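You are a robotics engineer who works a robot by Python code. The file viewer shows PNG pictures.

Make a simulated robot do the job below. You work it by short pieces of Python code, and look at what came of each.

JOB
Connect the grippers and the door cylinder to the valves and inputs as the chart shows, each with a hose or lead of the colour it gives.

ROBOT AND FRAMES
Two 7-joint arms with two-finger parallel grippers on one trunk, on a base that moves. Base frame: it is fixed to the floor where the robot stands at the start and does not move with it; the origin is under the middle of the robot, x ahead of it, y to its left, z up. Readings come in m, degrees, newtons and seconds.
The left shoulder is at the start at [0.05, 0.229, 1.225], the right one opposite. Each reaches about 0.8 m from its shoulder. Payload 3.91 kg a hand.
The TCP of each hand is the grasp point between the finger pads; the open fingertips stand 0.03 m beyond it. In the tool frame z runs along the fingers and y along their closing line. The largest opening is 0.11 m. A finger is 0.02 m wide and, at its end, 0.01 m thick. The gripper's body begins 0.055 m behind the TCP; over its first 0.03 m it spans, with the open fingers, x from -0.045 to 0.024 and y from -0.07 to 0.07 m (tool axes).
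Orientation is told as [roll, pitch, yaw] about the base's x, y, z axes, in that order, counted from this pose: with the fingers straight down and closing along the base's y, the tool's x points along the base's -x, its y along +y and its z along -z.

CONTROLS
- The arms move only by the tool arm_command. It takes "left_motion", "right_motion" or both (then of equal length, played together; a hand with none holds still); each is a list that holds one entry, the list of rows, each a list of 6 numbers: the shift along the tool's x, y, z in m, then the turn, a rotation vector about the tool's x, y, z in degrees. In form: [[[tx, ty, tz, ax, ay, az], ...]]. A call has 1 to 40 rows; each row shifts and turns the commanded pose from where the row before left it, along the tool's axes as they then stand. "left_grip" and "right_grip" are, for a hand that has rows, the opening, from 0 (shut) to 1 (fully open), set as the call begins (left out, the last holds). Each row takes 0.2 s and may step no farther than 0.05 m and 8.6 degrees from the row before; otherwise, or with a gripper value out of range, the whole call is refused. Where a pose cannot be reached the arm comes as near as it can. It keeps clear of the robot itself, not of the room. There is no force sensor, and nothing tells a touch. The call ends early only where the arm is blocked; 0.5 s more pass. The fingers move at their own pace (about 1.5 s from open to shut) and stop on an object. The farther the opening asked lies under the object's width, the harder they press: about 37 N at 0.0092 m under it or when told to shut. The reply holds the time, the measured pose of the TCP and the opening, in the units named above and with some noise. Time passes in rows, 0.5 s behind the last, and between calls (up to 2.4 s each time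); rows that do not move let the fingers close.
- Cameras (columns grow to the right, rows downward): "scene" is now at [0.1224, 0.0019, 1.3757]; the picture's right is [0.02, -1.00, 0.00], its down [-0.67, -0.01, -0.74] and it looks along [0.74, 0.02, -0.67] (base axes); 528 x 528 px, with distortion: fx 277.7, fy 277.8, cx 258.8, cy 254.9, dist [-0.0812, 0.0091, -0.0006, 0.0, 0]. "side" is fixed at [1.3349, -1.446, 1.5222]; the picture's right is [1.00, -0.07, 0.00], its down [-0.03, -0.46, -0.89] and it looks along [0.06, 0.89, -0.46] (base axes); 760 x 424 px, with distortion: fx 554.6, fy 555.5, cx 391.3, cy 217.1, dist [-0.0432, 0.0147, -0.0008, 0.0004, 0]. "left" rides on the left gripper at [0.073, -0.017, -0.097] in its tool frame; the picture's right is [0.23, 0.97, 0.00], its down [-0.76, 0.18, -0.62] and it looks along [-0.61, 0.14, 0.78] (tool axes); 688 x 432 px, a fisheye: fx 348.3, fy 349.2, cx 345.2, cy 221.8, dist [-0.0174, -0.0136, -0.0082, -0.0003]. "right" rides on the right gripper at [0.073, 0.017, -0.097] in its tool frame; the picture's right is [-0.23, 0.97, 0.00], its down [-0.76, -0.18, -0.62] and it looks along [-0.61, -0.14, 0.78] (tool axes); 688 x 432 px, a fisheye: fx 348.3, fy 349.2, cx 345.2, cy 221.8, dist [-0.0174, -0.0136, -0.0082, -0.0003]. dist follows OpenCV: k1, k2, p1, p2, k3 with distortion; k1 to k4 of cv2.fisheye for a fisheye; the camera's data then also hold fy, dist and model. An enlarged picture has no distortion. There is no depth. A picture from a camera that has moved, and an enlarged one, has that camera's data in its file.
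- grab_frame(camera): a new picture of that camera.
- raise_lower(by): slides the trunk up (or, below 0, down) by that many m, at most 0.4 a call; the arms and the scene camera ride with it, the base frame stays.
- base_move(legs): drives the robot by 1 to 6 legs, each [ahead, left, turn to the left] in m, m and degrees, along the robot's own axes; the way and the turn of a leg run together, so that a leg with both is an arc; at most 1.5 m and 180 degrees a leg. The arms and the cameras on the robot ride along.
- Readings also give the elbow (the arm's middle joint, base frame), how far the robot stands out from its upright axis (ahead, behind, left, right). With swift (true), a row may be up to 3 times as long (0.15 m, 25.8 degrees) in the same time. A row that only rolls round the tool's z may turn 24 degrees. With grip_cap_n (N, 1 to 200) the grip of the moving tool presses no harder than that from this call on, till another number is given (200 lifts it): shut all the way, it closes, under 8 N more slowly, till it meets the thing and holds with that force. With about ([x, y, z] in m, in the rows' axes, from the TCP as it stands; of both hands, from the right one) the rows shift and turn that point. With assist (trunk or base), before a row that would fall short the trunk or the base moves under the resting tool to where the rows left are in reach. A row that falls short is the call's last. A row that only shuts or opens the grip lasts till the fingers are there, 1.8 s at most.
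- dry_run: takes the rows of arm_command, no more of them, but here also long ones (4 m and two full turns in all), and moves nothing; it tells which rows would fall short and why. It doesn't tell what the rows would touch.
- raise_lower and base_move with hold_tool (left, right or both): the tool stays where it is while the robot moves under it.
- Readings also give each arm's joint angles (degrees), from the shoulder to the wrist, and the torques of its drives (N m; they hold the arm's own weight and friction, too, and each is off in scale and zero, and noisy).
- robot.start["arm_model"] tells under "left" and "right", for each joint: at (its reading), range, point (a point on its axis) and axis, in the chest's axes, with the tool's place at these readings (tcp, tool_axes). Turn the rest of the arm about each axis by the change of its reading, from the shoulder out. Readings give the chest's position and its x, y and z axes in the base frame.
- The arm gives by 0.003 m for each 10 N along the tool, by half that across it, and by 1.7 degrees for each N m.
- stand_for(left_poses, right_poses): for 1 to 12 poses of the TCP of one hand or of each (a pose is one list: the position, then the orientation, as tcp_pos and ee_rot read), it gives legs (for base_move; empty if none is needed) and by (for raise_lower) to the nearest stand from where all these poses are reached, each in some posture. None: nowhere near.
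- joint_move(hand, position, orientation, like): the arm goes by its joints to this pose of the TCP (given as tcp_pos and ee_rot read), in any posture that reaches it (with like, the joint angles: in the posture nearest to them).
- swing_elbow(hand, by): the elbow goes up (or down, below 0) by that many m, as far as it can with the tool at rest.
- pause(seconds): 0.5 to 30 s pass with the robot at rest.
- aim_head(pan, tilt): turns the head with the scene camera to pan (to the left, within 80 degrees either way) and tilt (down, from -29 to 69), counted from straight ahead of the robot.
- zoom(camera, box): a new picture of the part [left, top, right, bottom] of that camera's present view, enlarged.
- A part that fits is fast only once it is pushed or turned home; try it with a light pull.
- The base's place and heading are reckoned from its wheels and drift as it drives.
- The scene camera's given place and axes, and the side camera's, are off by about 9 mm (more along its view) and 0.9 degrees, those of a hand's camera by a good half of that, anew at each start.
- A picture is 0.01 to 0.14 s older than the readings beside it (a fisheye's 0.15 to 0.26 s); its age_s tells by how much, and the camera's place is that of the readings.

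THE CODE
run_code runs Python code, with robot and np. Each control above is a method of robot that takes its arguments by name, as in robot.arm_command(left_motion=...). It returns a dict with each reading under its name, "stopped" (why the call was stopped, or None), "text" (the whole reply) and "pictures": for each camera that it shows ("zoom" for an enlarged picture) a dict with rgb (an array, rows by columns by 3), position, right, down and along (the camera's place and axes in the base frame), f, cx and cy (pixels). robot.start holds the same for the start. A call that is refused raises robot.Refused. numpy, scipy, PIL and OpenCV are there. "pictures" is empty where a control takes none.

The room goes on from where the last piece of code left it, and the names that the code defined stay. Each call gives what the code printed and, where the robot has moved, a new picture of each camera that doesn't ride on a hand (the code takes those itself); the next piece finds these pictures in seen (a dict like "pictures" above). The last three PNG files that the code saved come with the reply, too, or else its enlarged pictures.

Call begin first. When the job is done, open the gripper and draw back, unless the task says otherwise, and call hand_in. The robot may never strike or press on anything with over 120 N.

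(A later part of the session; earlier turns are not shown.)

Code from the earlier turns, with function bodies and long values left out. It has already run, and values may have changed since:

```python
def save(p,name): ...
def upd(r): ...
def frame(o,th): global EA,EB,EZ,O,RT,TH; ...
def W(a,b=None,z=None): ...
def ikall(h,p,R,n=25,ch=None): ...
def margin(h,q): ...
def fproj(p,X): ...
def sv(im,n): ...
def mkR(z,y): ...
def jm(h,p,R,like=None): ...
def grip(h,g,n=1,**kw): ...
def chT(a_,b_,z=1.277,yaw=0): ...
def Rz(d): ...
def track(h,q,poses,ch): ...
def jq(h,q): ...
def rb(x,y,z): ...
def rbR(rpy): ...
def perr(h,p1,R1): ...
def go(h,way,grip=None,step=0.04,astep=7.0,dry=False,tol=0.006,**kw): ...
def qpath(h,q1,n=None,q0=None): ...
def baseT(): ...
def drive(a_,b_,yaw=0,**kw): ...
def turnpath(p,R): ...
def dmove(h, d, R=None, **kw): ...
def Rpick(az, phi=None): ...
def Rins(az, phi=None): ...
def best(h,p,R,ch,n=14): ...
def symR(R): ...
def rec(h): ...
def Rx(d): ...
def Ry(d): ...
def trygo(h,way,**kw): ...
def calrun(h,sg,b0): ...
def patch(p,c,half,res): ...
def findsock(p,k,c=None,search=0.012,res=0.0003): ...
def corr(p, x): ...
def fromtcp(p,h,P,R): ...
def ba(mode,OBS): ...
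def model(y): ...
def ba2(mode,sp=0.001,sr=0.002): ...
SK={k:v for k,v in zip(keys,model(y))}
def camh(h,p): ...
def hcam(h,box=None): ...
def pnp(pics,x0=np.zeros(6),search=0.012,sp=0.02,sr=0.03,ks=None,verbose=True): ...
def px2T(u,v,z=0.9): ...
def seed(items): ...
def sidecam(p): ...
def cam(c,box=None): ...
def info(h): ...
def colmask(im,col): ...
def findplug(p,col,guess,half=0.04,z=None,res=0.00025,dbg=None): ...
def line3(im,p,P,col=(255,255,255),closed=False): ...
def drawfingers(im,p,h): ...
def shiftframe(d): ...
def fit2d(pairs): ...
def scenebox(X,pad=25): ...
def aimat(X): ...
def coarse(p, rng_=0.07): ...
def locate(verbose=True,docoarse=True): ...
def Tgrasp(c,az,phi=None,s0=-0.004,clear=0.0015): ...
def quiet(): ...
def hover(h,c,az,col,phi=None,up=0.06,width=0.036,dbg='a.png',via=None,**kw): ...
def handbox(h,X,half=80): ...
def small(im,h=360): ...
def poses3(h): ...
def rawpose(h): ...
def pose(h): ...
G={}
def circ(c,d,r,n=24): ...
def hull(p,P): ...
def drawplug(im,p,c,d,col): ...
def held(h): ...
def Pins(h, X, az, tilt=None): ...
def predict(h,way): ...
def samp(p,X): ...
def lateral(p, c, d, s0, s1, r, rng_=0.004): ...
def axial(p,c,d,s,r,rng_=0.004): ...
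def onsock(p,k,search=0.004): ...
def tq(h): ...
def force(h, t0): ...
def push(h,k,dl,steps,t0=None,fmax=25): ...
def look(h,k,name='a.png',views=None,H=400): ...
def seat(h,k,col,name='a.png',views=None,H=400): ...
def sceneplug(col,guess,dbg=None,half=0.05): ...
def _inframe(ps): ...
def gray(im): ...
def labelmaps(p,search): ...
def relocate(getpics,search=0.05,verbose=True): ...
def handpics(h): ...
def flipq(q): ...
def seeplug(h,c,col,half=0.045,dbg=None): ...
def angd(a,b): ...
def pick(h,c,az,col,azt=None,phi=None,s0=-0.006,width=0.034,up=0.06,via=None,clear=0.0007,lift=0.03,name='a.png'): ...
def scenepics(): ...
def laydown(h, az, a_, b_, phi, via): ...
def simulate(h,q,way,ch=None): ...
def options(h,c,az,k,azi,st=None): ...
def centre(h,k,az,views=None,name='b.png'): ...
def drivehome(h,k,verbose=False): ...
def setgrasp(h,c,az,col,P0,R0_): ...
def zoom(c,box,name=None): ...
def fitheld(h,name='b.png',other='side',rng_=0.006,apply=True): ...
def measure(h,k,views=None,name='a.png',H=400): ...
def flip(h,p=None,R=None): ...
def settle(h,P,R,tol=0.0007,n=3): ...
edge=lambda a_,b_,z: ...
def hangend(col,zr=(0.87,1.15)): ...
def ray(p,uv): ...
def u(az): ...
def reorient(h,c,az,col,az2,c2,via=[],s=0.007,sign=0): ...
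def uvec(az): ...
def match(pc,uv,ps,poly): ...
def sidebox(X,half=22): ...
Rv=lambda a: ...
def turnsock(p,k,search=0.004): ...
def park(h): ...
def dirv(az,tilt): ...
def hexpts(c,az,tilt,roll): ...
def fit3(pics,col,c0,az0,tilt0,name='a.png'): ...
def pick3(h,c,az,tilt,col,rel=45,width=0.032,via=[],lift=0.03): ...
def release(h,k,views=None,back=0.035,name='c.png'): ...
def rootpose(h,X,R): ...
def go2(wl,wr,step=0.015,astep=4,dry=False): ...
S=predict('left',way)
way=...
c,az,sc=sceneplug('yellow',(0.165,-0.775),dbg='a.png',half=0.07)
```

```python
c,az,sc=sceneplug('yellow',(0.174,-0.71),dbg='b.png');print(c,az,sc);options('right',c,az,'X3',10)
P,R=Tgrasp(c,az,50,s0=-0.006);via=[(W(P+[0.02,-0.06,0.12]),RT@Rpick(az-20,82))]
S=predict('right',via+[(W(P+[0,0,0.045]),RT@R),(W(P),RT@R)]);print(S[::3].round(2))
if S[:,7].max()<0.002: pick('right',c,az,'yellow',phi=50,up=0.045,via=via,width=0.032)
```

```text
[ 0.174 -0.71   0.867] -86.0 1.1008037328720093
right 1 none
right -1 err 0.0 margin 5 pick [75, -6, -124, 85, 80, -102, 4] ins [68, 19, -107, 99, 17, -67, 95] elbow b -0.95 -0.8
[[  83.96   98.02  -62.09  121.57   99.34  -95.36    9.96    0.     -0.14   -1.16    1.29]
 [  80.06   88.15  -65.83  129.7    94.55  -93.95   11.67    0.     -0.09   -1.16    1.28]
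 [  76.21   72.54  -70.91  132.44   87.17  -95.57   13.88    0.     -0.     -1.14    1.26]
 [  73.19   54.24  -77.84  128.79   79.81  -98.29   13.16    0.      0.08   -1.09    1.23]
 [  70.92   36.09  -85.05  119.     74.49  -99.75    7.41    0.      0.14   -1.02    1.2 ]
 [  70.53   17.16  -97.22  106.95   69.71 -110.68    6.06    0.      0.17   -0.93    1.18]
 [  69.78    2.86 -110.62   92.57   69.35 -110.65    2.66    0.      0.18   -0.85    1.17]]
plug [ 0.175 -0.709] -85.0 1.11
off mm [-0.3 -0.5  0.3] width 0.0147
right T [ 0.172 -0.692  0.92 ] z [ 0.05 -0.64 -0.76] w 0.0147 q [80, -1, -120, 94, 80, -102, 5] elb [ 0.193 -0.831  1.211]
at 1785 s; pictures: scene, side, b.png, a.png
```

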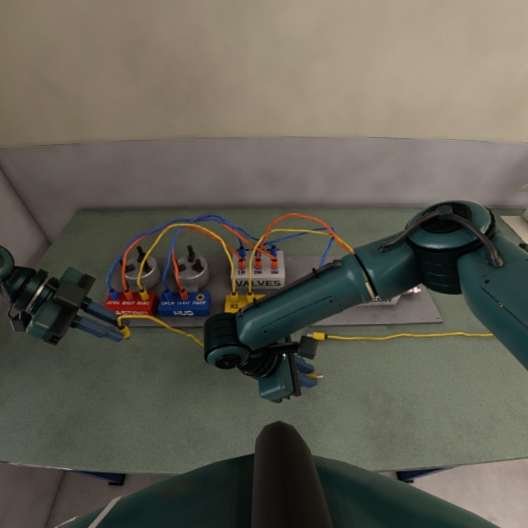

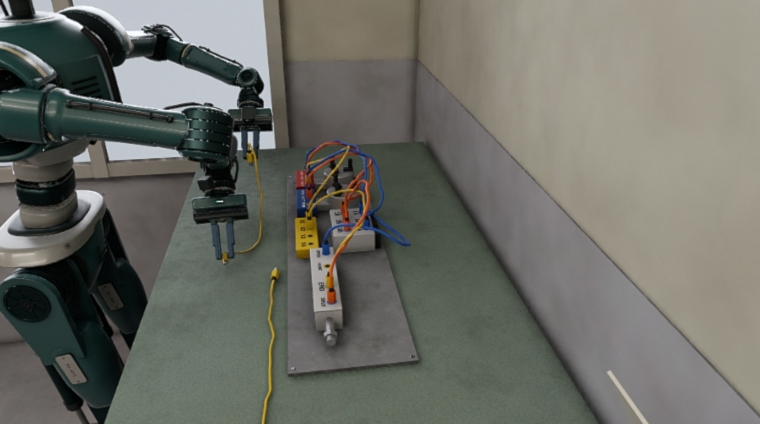

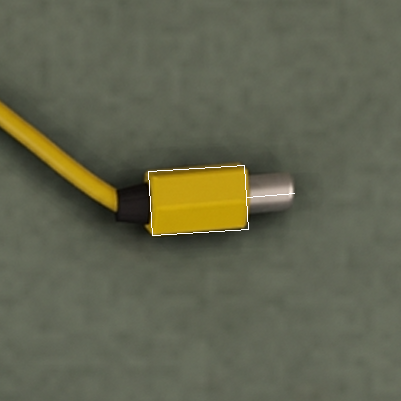

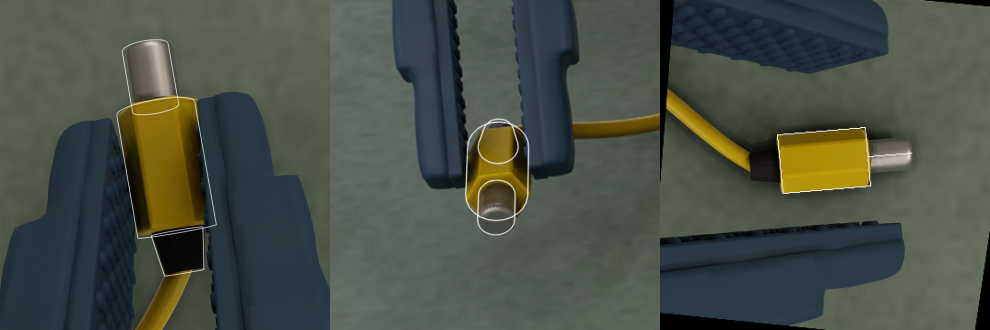

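```python
wl=[rootpose('left',(0.23,-0.41,1.0),Rins(-75,48)),rootpose('left',(0.28,-0.46,1.0),Rins(-30,48)),Pins('left',SK['HP']+[-0.04,0,0.04],-8)]
wr=[rootpose('right',(0.19,-0.73,0.95),Rpick(-105,80)),rootpose('right',(0.21,-0.76,0.98),Rins(50,25)),rootpose('right',(0.225,-0.78,0.99),Rins(50,40))]
for h,w in (('left',wl),('right',wr)): print(predict(h,w)[::4].round(1))
go2(wl,wr,step=0.012);fitheld('left',apply=False,rng_=0.003)
```

```text
[[ 52.2  79.  -74.  110.2 122.8 -52.1 -76.7   0.   -0.   -0.1   1.2]
 [ 52.2  79.2 -80.8 122.5  91.3 -25.  -29.8   0.   -0.   -0.1   1.2]
 [ 41.3  66.3 -71.4 131.5  22.5 -46.1  51.6   0.   -0.   -0.1   1.2]]
[[  81.3    5.  -117.2   99.3   79.7  -98.4    7.8    0.     0.2   -0.9    1.2]
 [  85.1   30.9 -108.6  116.1   78.6  -82.9   11.8    0.     0.2   -1.     1.2]
 [  80.3   55.1 -104.7  130.3   61.5  -60.7   25.8    0.     0.1   -1.1    1.2]]
held: c [-1.6  0.8 26.9] was [-2.5  0.6 28.6] phi 48.1 was 47.8 side tilt 0.1
at 1792 s; pictures: scene, side, b.png
```

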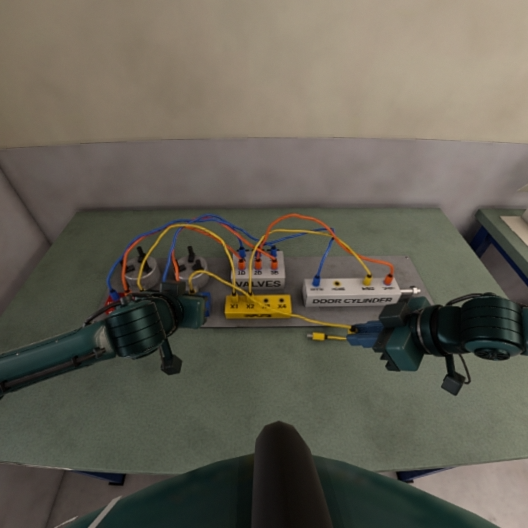

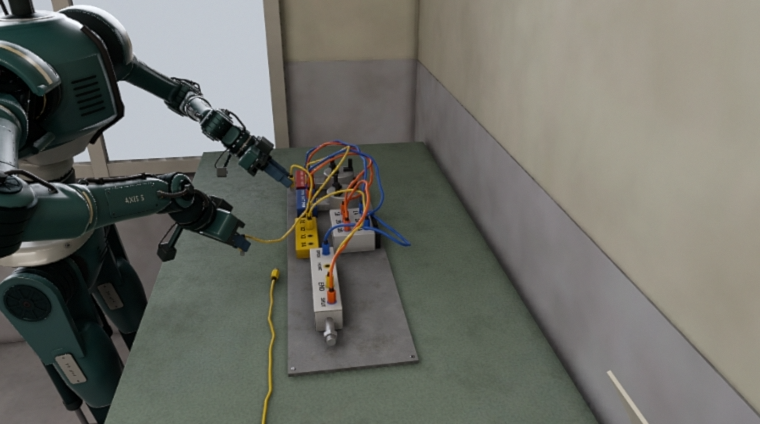

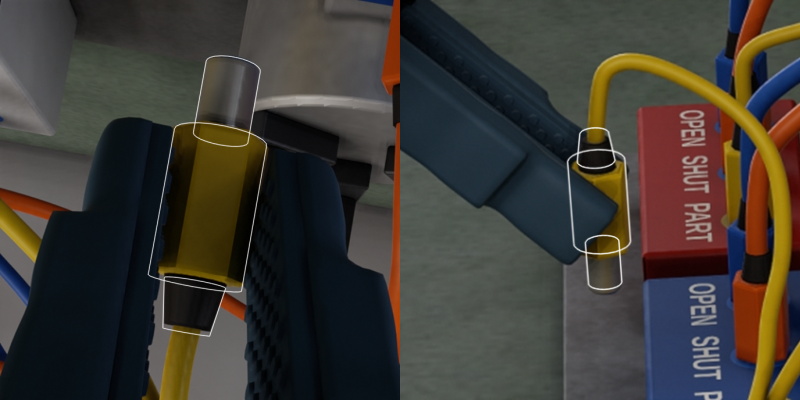

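```python
G['left']['c']=(G['left']['c']+G['left']['fit'][0])/2
go('left',[Pins('left',SK['HP']+[0,0,0.03],-8)],step=0.012)
centre('left','HP',-8,views=['left','right'])
```

```text
left port [-0.2 -1.9 -0.4];  right port None; lat 1.8 (0.063) lat -0.4 (0.105) | shift [-1.5 -1.7  0. ] tip-port [-1.8 -3.1  4. ]
  left port [-0.3 -1.6 -0.6];  right port None; lat 1.5 (0.040) lat -0.8 (0.057) | shift [-1.7 -1.4 -0. ] tip-port [-0.1 -0.   4.4]
at 1796 s; pictures: scene, side, b.png
```

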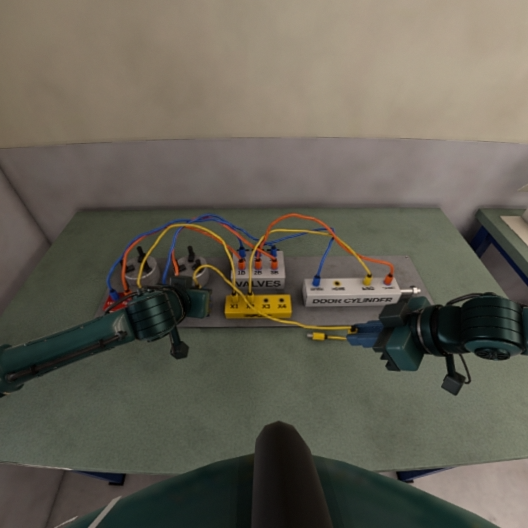

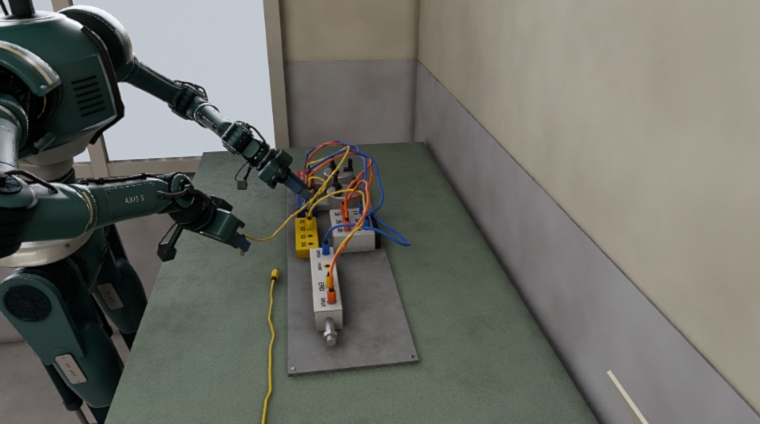

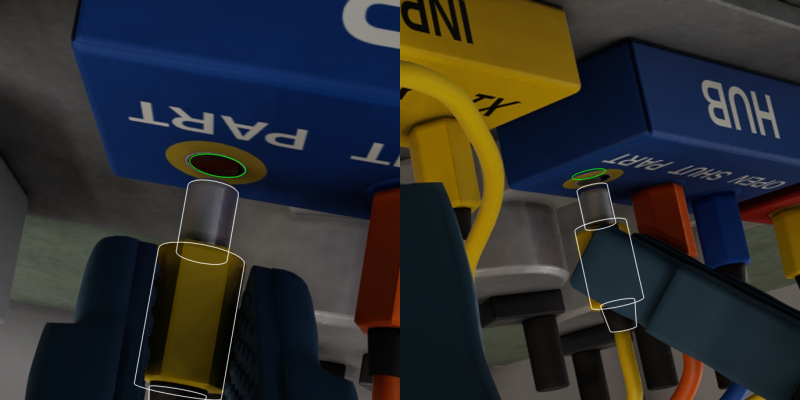

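```python
G['left']['err']=G['left']['err']+[0.0009,0,0]
drivehome('left','HP');release('left','HP',views=['left','right']);info('left')
trygo('left',[(W(0.20,-0.40,1.06),RT@Rins(-45,30))])
```

```text
push 1.5/-0 0.2/-0 -0.2/-2 -2.4/-3 -3.5/-4 -5.0/-4 -5.8/-5 -6.3/-9 -7.9/-12 -11.0/-9 -11.5/-9 -11.8/-15 -12.0/-16 -11.8/-20
  pull -11.8/-15 -12.2/-12 -12.0/-8 -12.0/-6 -11.8/-2 -11.7/0 -11.9/-1 -11.8/3 -11.3/4
left T [ 0.255 -0.465  1.02 ] z [ 0.73 -0.11 -0.67] w 0.0217 q [35, 52, -63, 137, 10, -78, 68] elb [ 0.02  -0.162  1.113]
at 1814 s; pictures: scene, side, c.png
```

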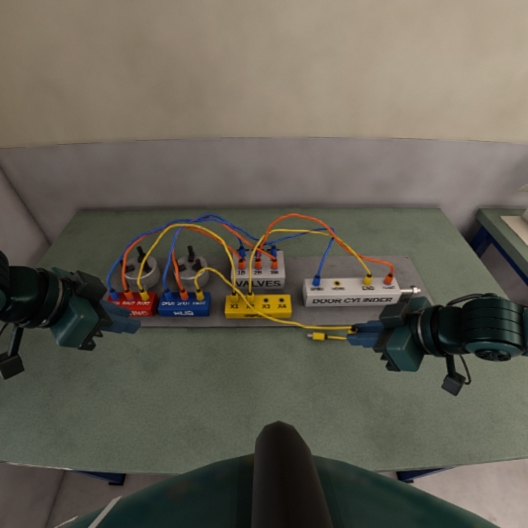

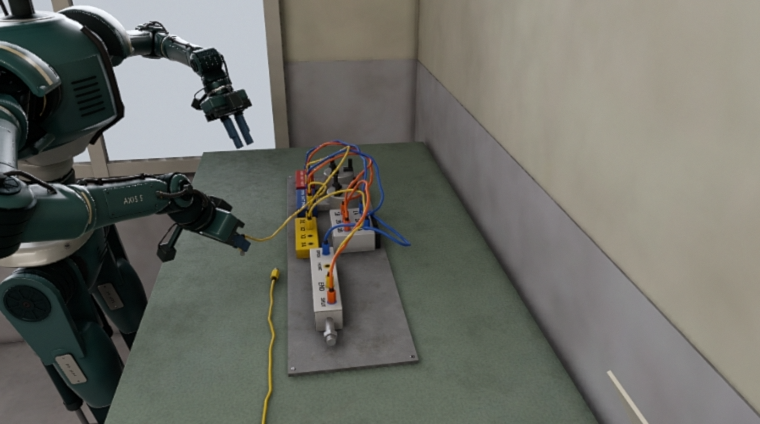

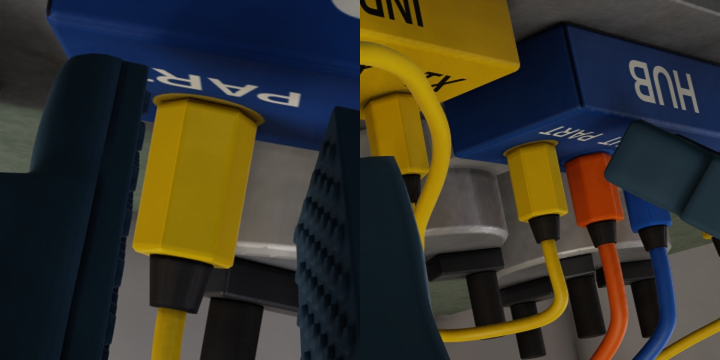

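```python
way=[rootpose('right',(0.30,-0.72,1.15),Rins(55,42)),rootpose('right',(0.42,-0.64,1.27),Rins(55,42)),rootpose('right',(0.53,-0.62,1.22),Rins(45,45)),rootpose('right',(0.53,-0.63,1.15),Rins(35,48))]
print(predict('right',way)[::4].round(1));trygo('right',way,step=0.012,astep=3);upd(robot.pause(seconds=1))
save(cam('side',[240,110,440,290]),'a.png')
way=[rootpose('right',(0.42,-0.64,1.115),Rins(20,50)),rootpose('right',(0.345,-0.638,1.05),Rins(8,50)),Pins('right',SK['X3']+[-0.005,0,0.035],3)]
trygo('right',way,step=0.01,astep=3);upd(robot.pause(seconds=1));save(cam('side',[240,110,440,290]),'b.png');save(cam('right'),'c.png')
```

```text
[[  74.7   70.5 -101.   132.4   53.3  -36.7   22.7    0.     0.    -1.1    1.2]
 [  87.8   63.   -94.4  128.2   74.9  -45.3   15.7    0.     0.    -1.1    1.3]
 [  96.2   50.6  -88.6  114.7   88.9  -52.6   10.9    0.     0.1   -1.1    1.3]
 [ 101.4   35.1  -84.9   93.    97.3  -59.2    4.1    0.     0.1   -1.     1.3]
 [  98.9   23.1  -86.3   72.5   95.2  -55.5    0.6    0.     0.2   -1.     1.3]
 [  94.    19.2  -92.7   67.8   83.8  -44.    13.9    0.     0.2   -0.9    1.3]]
at 1834 s; pictures: scene, side, a.png, b.png, c.png
```

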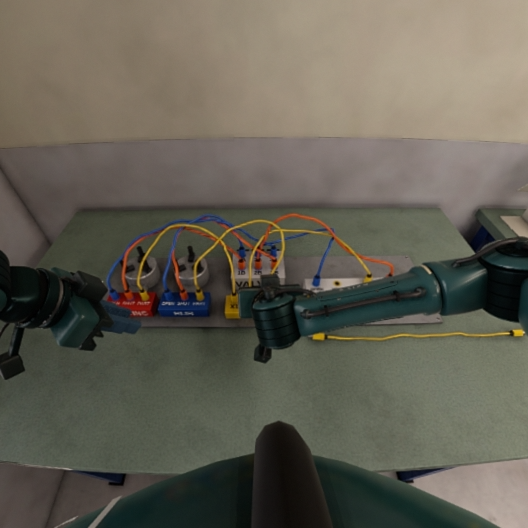

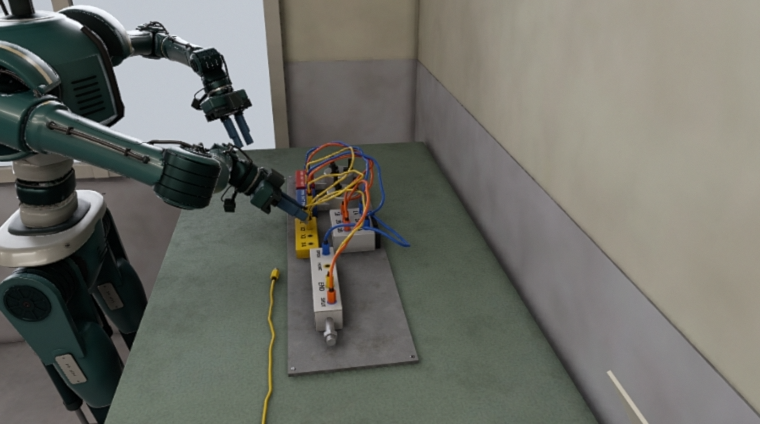

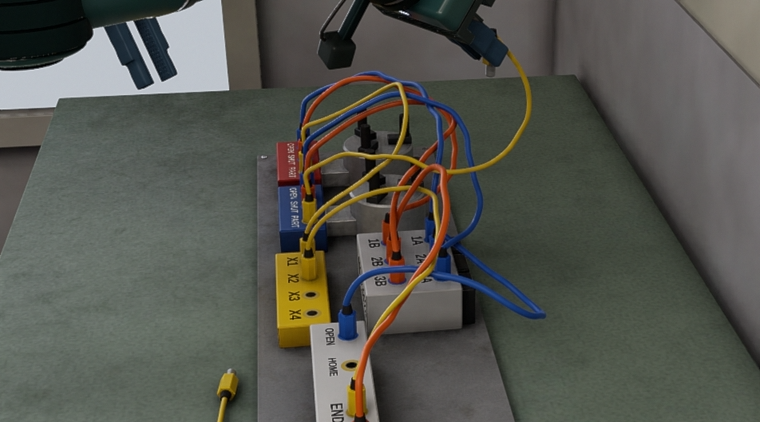

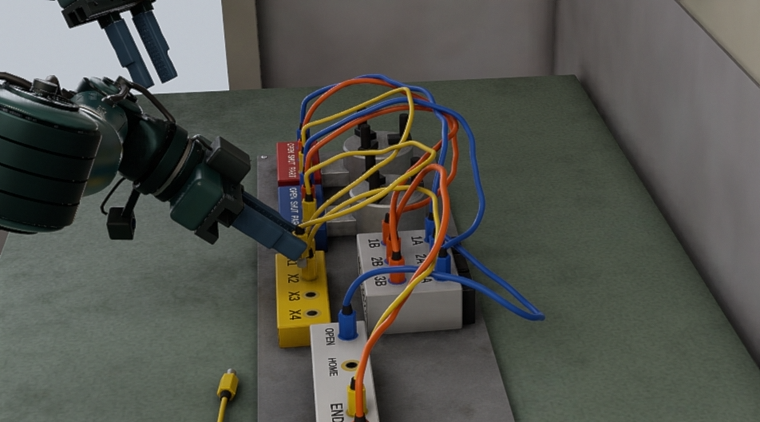

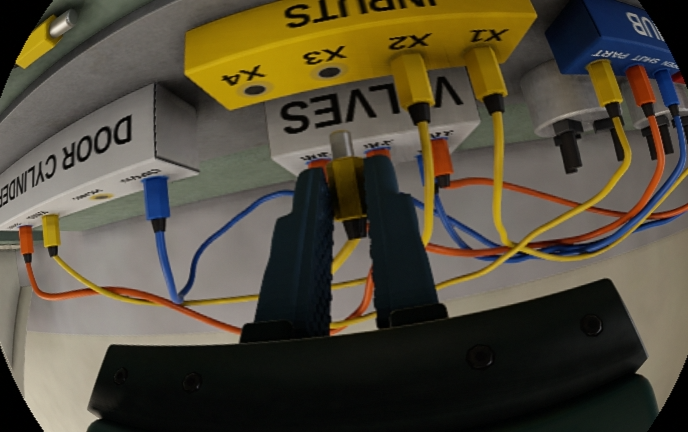

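```python
centre('right','X3',3)
```

```text
right port [-0.3 -1.2 -0.7];  side port [-0.4  0.3  0.6]; lat 0.9 (0.067) lat -1.0 (0.085) | shift [-1.  -0.8  0. ] tip-port [-0.8 -0.7  4.1]
  right port None;  side port [-0.3  0.2  0.4]; lat -0.3 (0.121) lat -0.8 (0.085) | shift [-0.8  0.4  0. ] tip-port [-0.7  0.8  5.2]
  right port None;  side port None; lat -0.3 (0.141) lat -0.4 (0.083) | shift [-0.3  0.3  0. ] tip-port [ 0.6 -0.   3.8]
at 1837 s; pictures: scene, side, b.png
```

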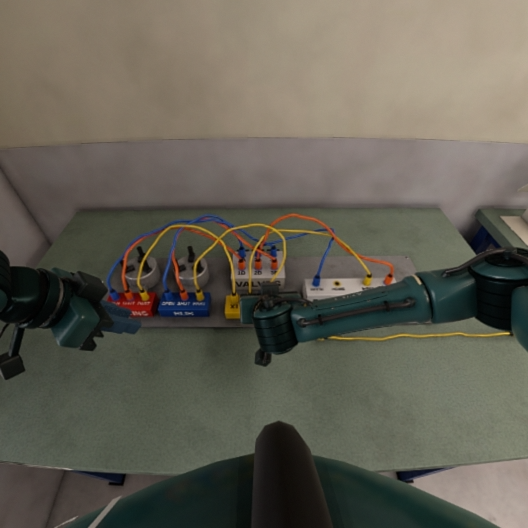

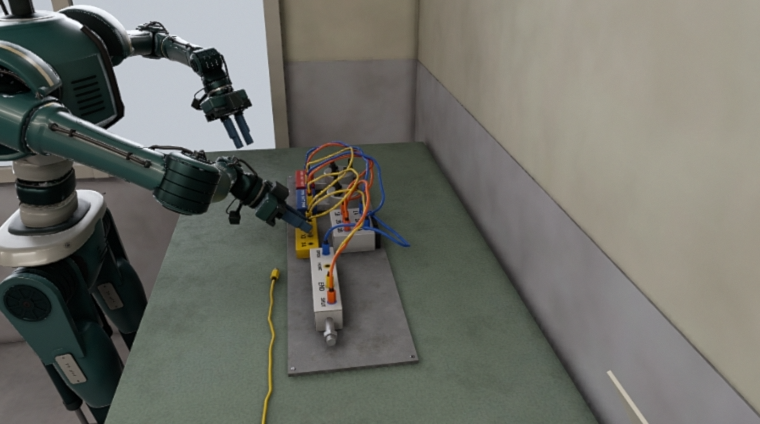

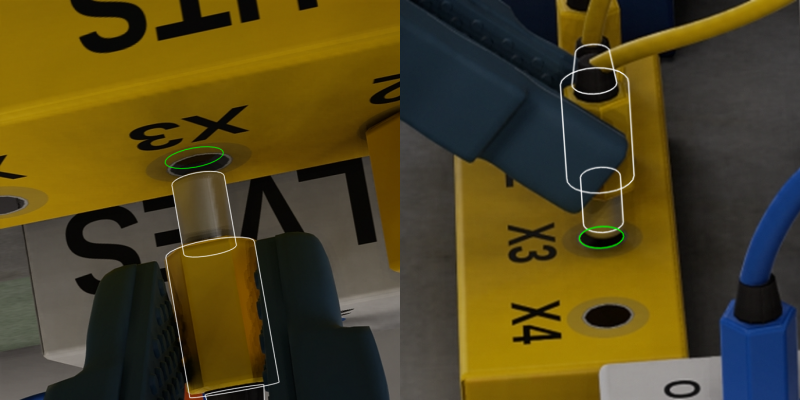

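```python
dmove('right',RT@np.array([-0.0002,0.0008,0.0005]));upd(robot.pause(seconds=0.5))
G['right']['dl']=np.array([-0.0006,-0.0006,-0.001]);G['right']['err']=np.array([0,0,0.003]);look('right','X3','b.png')
drivehome('right','X3');release('right','X3');info('right')
```

```text
push 1.7/0 -0.2/-2 -0.3/-5 -0.8/-7 -3.9/-7 -6.1/-7 -7.2/-9 -7.8/-12 -10.8/-12 -11.0/-11 -12.5/-14 -12.4/-17 -12.7/-23
  pull -13.0/-18 -12.6/-13 -12.5/-12 -12.8/-5 -12.5/-2 -12.6/1 -12.5/5
right T [ 0.248 -0.636  1.01 ] z [ 0.76  0.03 -0.65] w 0.0217 q [72, 18, -105, 122, 17, -96, 105] elb [ 0.174 -0.929  1.183]
at 1853 s; pictures: scene, side, b.png, c.png
```

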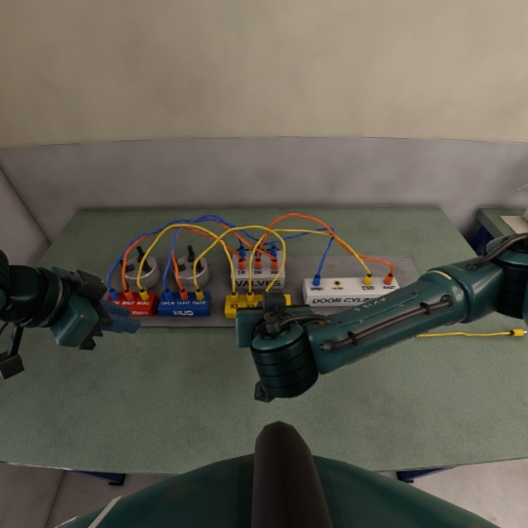

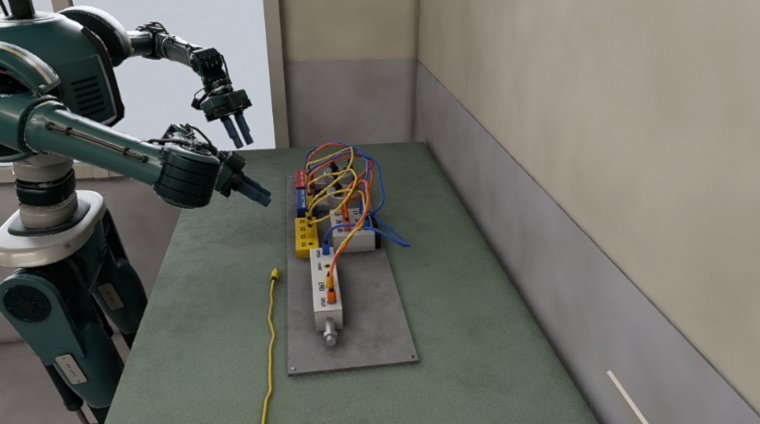

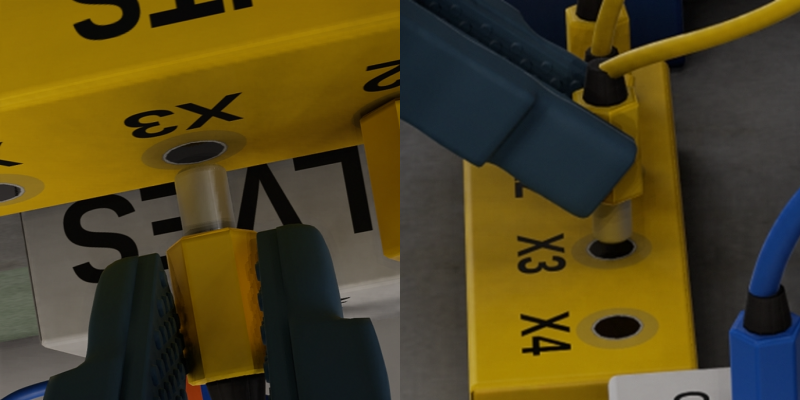

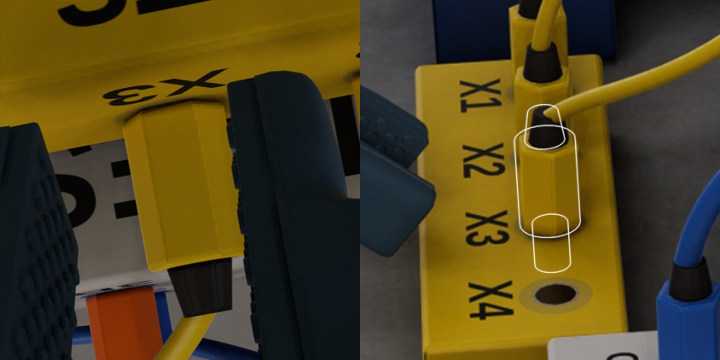

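```python
park('left');park('right');drive(-0.18,-0.62,0);drive(-0.18,-0.88,0);aimat([0.4,-0.72,0.88]);upd(robot.pause(seconds=0.5));relocate(scenepics)
c,az,sc=sceneplug('yellow',(0.274,-0.745),dbg='b.png');print(c,az,sc);options('left',c,az,'X4',-8)
P,R=Tgrasp(c,az,50,s0=-0.006);via=[(W(P+[-0.03,0.06,0.14]),RT@Rpick(az+20,82))]
S=predict('left',via+[(W(P+[0,0,0.045]),RT@R),(W(P),RT@R)]);print(S[::3].round(2))
if S[:,7].max()<0.002: pick('left',c,az,'yellow',phi=50,up=0.045,via=via,width=0.025)
```

```text
base [-0.184 -0.621  0.067]
base [-0.176 -0.886 -0.033]
coarse [ 6.086  0.    -0.002  0.   ]
fine 17 labels [-0.    -0.     0.055] median err 9e-05 base [-0.176 -0.883 -0.087]
[ 0.275 -0.744  0.867] 85.0 1.0622031688690186
left 1 err 0.024 margin 2 pick [74, 1, -118, 69, -111, 101, 162] ins [3, 6, 0, 107, -162, 64, 170] elbow b -0.66 -0.53
left -1 err 0.0 margin 9 pick [77, 0, -123, 69, 73, -98, -17] ins [63, 53, -100, 108, 14, -48, 82] elbow b -0.67 -0.4
[[  55.83   89.43  -41.49  123.07   93.7   -89.48   13.05    0.     -0.1    -0.34    1.28]
 [  56.31   70.89  -45.66  123.28   83.82 -100.13    8.08    0.     -0.02   -0.36    1.23]
 [  58.55   53.84  -54.92  118.53   75.25 -107.1    -0.34    0.      0.05   -0.41    1.19]
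 [  60.86   38.3   -65.12  108.86   68.48 -110.07  -12.01    0.      0.1    -0.47    1.16]
 [  66.87   22.81  -85.17   93.94   59.23 -112.88  -17.56    0.      0.15   -0.55    1.16]
 [  66.44    9.6   -98.69   76.78   53.93 -110.19  -23.4     0.      0.16   -0.62    1.15]]
plug [ 0.278 -0.744] 83.0 1.11
off mm [-0.3 -0.8 -0.5] width 0.0148
left T [ 0.276 -0.761  0.92 ] z [ 0.08  0.64 -0.76] w 0.0147 q [78, 7, -115, 79, 69, -100, -19] elb [ 0.175 -0.627  1.204]
at 1874 s; pictures: scene, side, b.png, a.png
```

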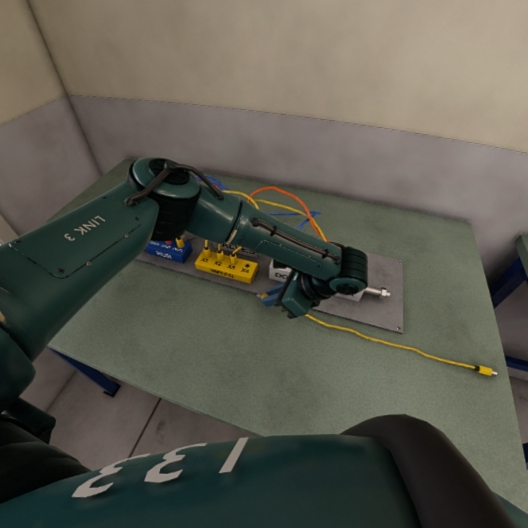

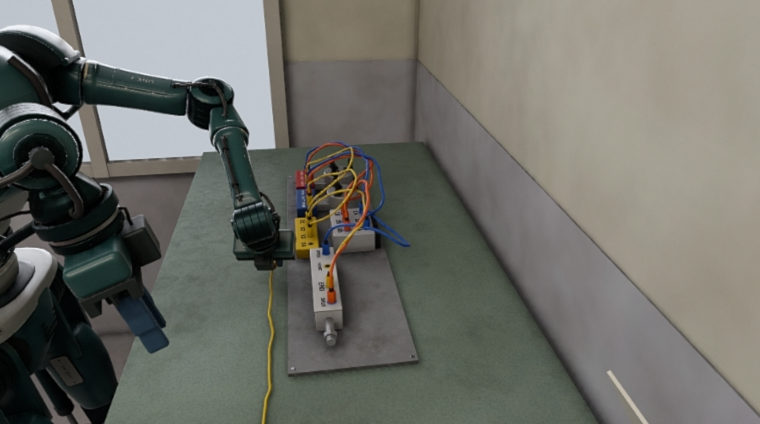

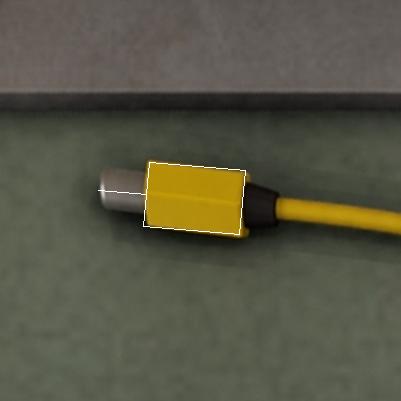

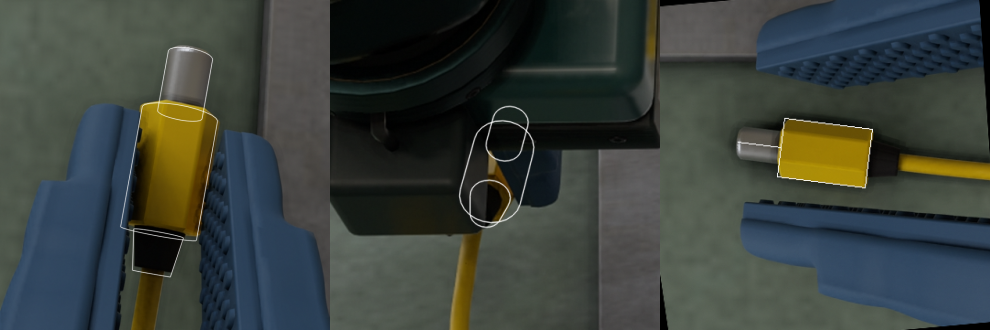

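```python
way=[rootpose('left',(0.24,-0.74,0.94),Rpick(95,78)),rootpose('left',(0.21,-0.66,0.97),Rins(-80,30))]
print(predict('left',way)[::3].round(1));trygo('left',way,step=0.012,astep=4);upd(robot.aim_head(pan=0,tilt=45));upd(robot.pause(seconds=0.5))
c,az,sc=sceneplug('yellow',(0.255,-1.07),dbg='b.png',half=0.07);print(c,az,sc);options('right',c,az,'DH',8)
P,R=Tgrasp(c,az,50,s0=-0.006);via=[(W(P+[-0.03,-0.05,0.14]),RT@Rpick(az-20,82))]
S=predict('right',via+[(W(P+[0,0,0.045]),RT@R),(W(P),RT@R)]);print(S[::3].round(2))
if sc>0.9 and S[:,7].max()<0.002: pick('right',c,az,'yellow',phi=50,up=0.045,via=via,width=0.028)
```

```text
[[  79.8   13.6 -111.5   86.2   70.8  -97.4  -15.9    0.     0.2   -0.6    1.2]
 [  80.9   33.4 -103.   104.2   75.4  -86.4  -11.3    0.     0.1   -0.5    1.2]
 [  76.    59.5  -97.1  115.8   80.2  -63.8  -25.2    0.     0.    -0.4    1.2]]
[ 0.261 -1.068  0.867] -83.0 1.0212817192077637
right 1 err 0.114 margin 2 pick [75, 12, -119, 82, -116, 100, 163] ins [18, -12, -19, 81, -162, 52, 170] elbow b -1.19 -1.03
right -1 err 0.0 margin 9 pick [77, 10, -123, 82, 67, -98, -15] ins [68, 2, -100, 78, 23, -67, 88] elbow b -1.17 -1.1
[[  90.98   89.07  -77.25  122.79   93.8   -89.59   10.9     0.     -0.1    -1.42    1.28]
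 [  86.13   74.21  -82.56  122.67   87.81  -90.27    1.97    0.     -0.02   -1.4     1.27]
 [  82.22   56.47  -88.59  117.     81.7   -92.46   -8.73    0.      0.06   -1.36    1.25]
 [  79.91   37.97  -97.83  106.99   71.76  -98.9   -13.93    0.      0.13   -1.28    1.23]
 [  76.35   19.2  -109.14   91.21   62.39 -105.11  -18.95    0.      0.16   -1.19    1.2 ]]
plug [ 0.262 -1.067] -83.0 1.12
off mm [ 0.9 -0.8  0.1] width 0.0147
right T [ 0.259 -1.051  0.921] z [ 0.09 -0.63 -0.77] w 0.0147 q [78, 18, -113, 90, 64, -101, -18] elb [ 0.165 -1.184  1.206]
at 1890 s; pictures: scene, side, b.png, a.png
```

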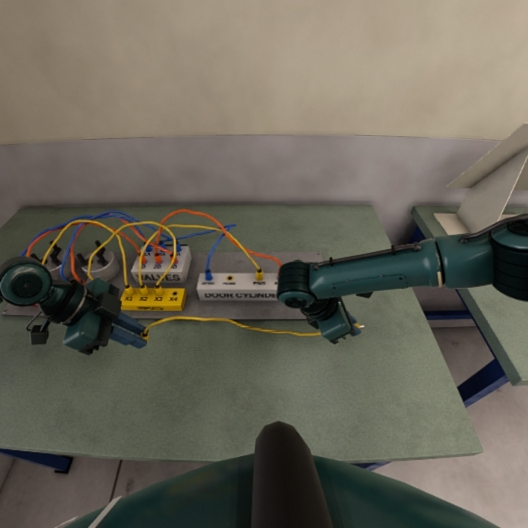

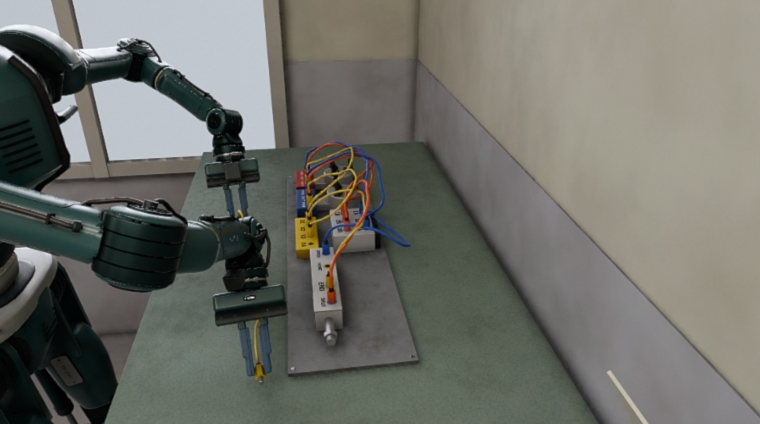

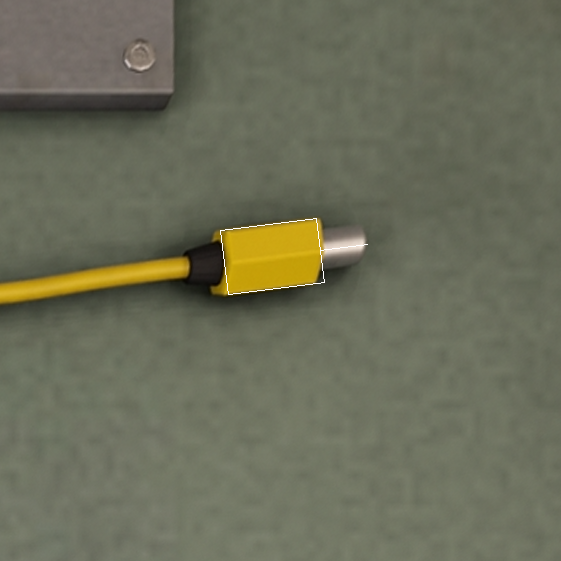

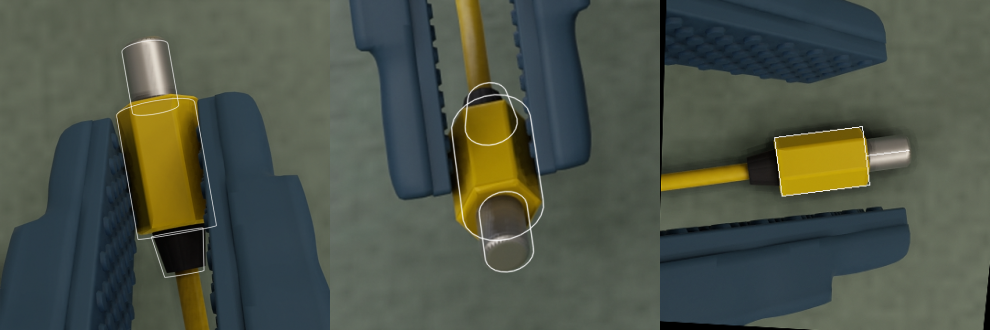

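```python
wl=[rootpose('left',(0.24,-0.665,0.99),Rins(-55,45)),rootpose('left',(0.28,-0.667,1.0),Rins(-25,50)),Pins('left',SK['X4']+[-0.04,0,0.04],-5)]
wr=[rootpose('right',(0.235,-1.02,0.955),Rpick(-98,80)),rootpose('right',(0.225,-0.99,0.99),Rins(60,20)),rootpose('right',(0.225,-0.98,1.01),Rins(52,40))]
for h,w in (('left',wl),('right',wr)): print(predict(h,w)[::4].round(1))
go2(wl,wr,step=0.012);fitheld('left',apply=False,rng_=0.003)
```

```text
[[ 69.5  75.5 -95.  117.   96.7 -42.1 -42.7   0.   -0.   -0.4   1.2]
 [ 64.9  78.4 -95.5 123.3  64.1 -22.    4.9   0.   -0.1  -0.4   1.2]
 [ 49.7  68.4 -81.5 127.   13.4 -45.6  67.7   0.   -0.   -0.4   1.2]]
[[  78.5   22.3 -109.3   94.6   66.7  -98.6  -15.9    0.     0.2   -1.2    1.2]
 [  77.5   39.5  -95.7  110.    74.8  -84.6   -5.4    0.     0.1   -1.3    1.2]
 [  70.8   52.3  -88.9  123.1   68.2  -65.1   12.6    0.     0.1   -1.3    1.2]]
held: c [-0.6  0.8 29. ] was [-1.3  0.6 28.5] phi 49.8 was 49.9 side tilt -0.2
at 1896 s; pictures: scene, side, b.png
```

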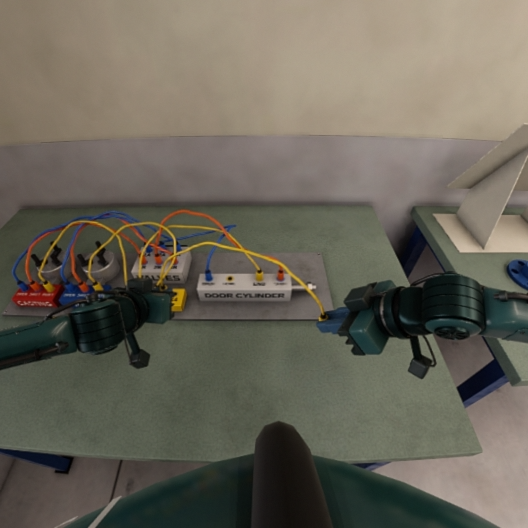

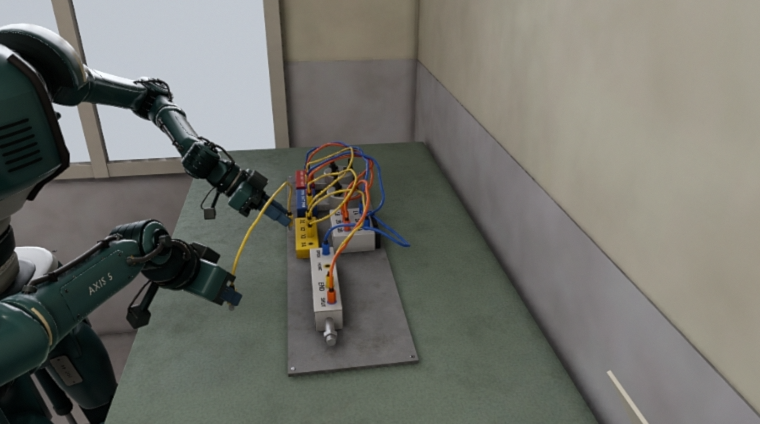

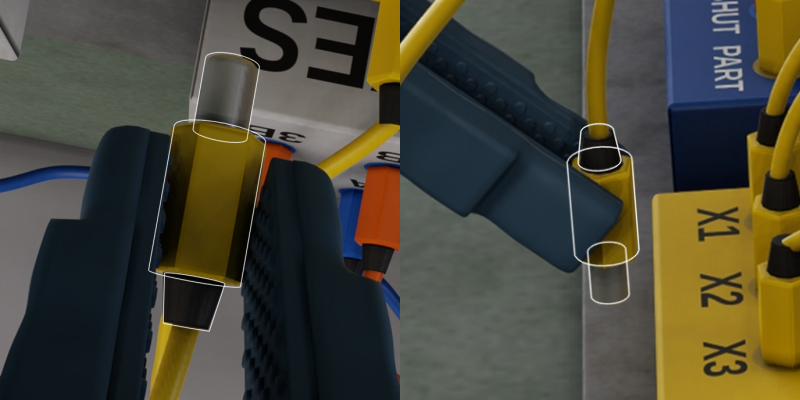

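```python
G['left']['c']=(G['left']['c']+G['left']['fit'][0])/2
go('left',[Pins('left',SK['X4']+[0,0,0.03],-5)],step=0.012)
centre('left','X4',-5,views=['left','side'])
```

```text
left port [-0.2 -0.5 -0.5];  side port [-0.4  0.1  0.2]; lat 0.4 (0.122) lat 0.3 (0.072) | shift [ 0.3 -0.4 -0. ] tip-port [-0.4  0.4  4.1]
at 1899 s; pictures: scene, side, b.png
```

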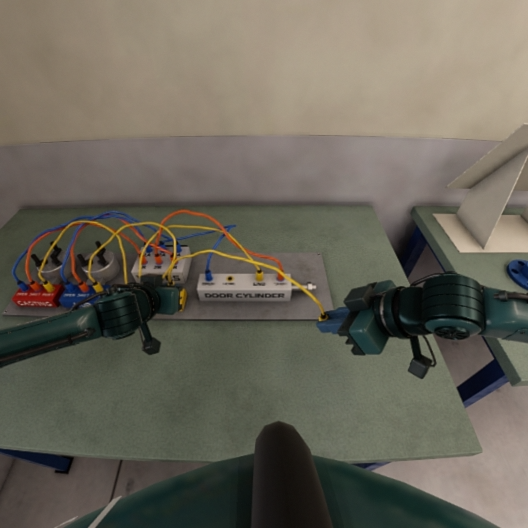

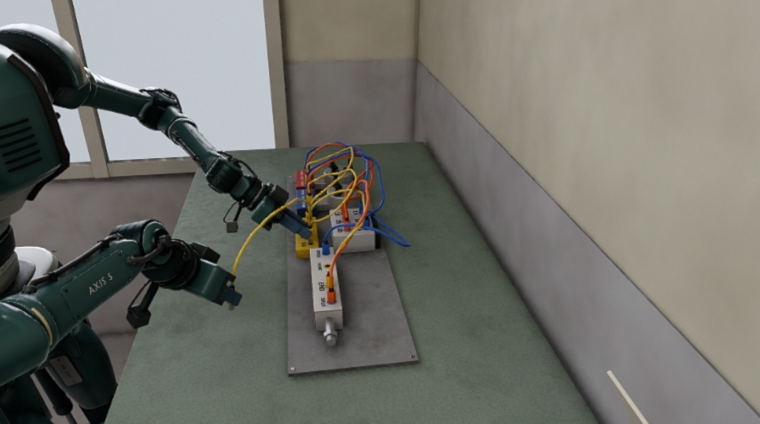

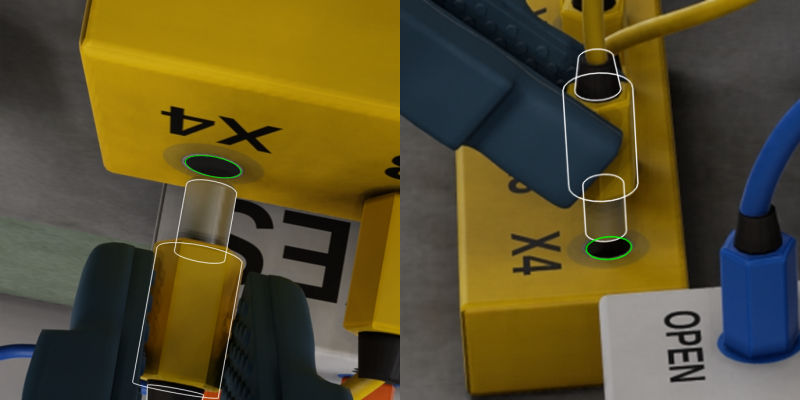

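```python
drivehome('left','X4');release('left','X4');info('left')
trygo('left',[(W(0.21,-0.55,1.05),RT@Rins(-50,35))])
way=[rootpose('right',(0.30,-0.92,1.12),Rins(50,42)),rootpose('right',(0.43,-0.84,1.22),Rins(45,45)),rootpose('right',(0.52,-0.82,1.17),Rins(35,48)),rootpose('right',(0.42,-0.805,1.115),Rins(20,50)),rootpose('right',(0.36,-0.80,1.06),Rins(8,50)),Pins('right',SK['DH']+[-0.012,0,0.03],5)]
print(predict('right',way)[::5].round(1));trygo('right',way,step=0.012,astep=3);upd(robot.pause(seconds=1))
save(cam('side',[240,130,440,310]),'a.png');fitheld('right',apply=False,rng_=0.003)
```

```text
push 1.6/-2 -0.6/-2 -1.4/-2 -2.5/-4 -3.9/-6 -6.1/-5 -6.5/-8 -7.4/-11 -10.3/-11 -11.1/-11 -11.9/-11 -11.9/-16 -11.6/-19
  pull -11.6/-13 -12.2/-10 -12.0/-7 -11.6/-4 -11.9/-2 -11.9/-1 -11.4/3 -11.3/4
left T [ 0.247 -0.657  1.015] z [ 0.76 -0.06 -0.65] w 0.0218 q [44, 66, -74, 136, 10, -66, 77] elb [-0.019 -0.373  1.18 ]
[[ 63.4  57.9 -82.9 129.8  52.7 -49.8  26.4   0.    0.   -1.4   1.2]
 [ 77.3  41.9 -76.2 116.4  65.7 -60.1  27.1   0.    0.1  -1.3   1.2]
 [ 86.   24.5 -73.6  91.1  70.9 -62.8  21.7   0.    0.2  -1.2   1.3]
 [ 84.5   8.1 -76.3  60.6  63.8 -52.5  20.1   0.    0.2  -1.1   1.3]
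 [ 76.6  10.1 -86.   92.5  30.  -73.   72.1   0.    0.2  -1.1   1.2]
 [ 65.9   3.3 -94.2  85.4  15.5 -77.4  88.7   0.    0.2  -1.1   1.2]]
held: c [-1.8  0.6 26.9] was [-2.8  0.  27.9] phi 49.4 was 50.2 side tilt -0.7
at 1932 s; pictures: scene, side, c.png, a.png, b.png
```

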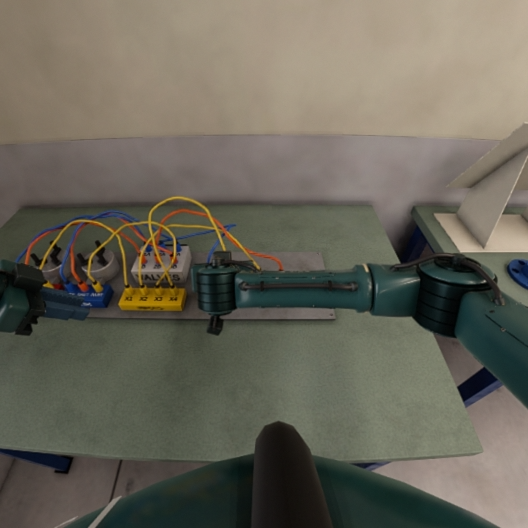

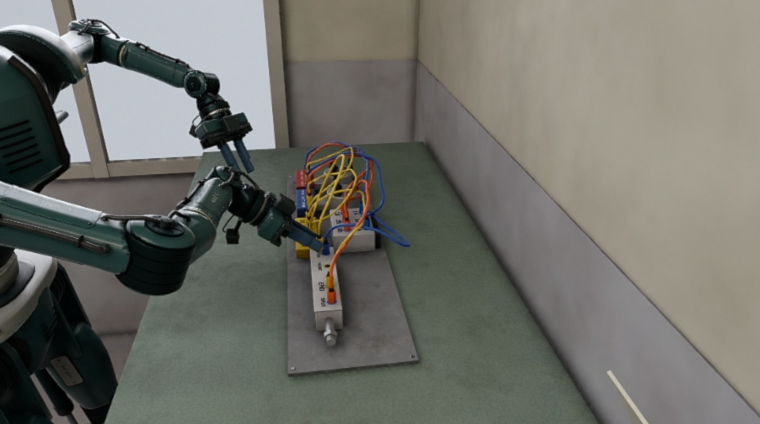

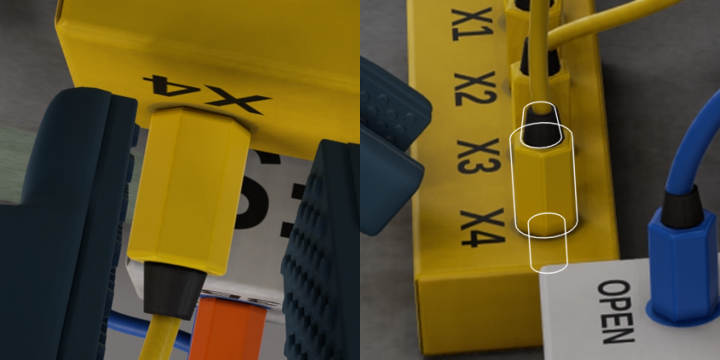

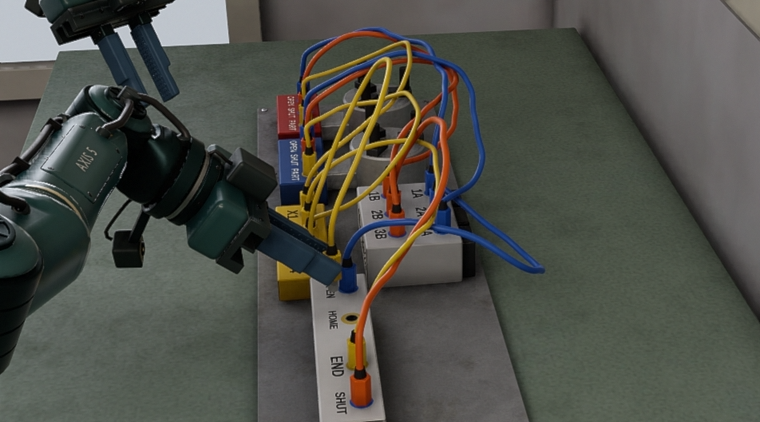

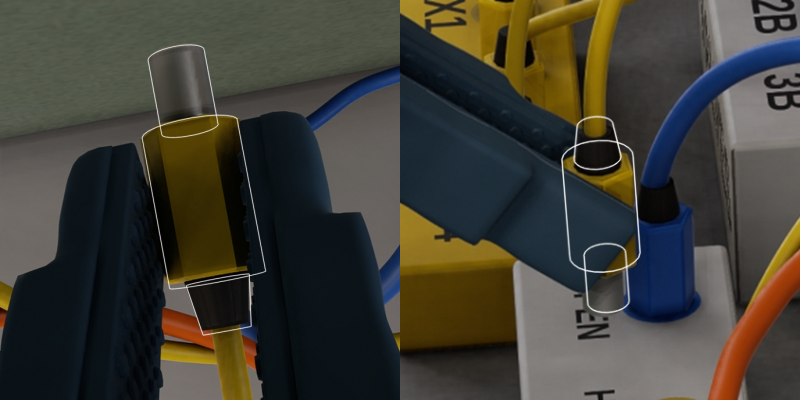

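```python
G['right']['c']=(G['right']['c']+G['right']['fit'][0])/2
centre('right','DH',5,views=['right','side'])
```

```text
right port [-0.3 -0.5 -1. ];  side port None; lat 0.5 (0.057) lat 4.7 (0.041) | shift [ 4.6 -0.5  0. ] tip-port [ 5.  -1.1  5.5]
  right port None;  side port [-0.  0.  0.]; lat -0.0 (0.047) lat 0.7 (0.024) | shift [0. 0. 0.] tip-port [-4.4  0.4  4.1]
Traceback (most recent call last):
  File "code248", line 2, in <module>
    centre('right','DH',5,views=['right','side'])
    ~~~~~~^^^^^^^^^^^^^^^^^^^^^^^^^^^^^^^^^^^^^^^
  File "code104", line 26, in centre
    err,dl=measure(h,k,views,name)
           ~~~~~~~^^^^^^^^^^^^^^^^
Stop: pin not seen clearly
at 1935 s; pictures: scene, side, b.png
```

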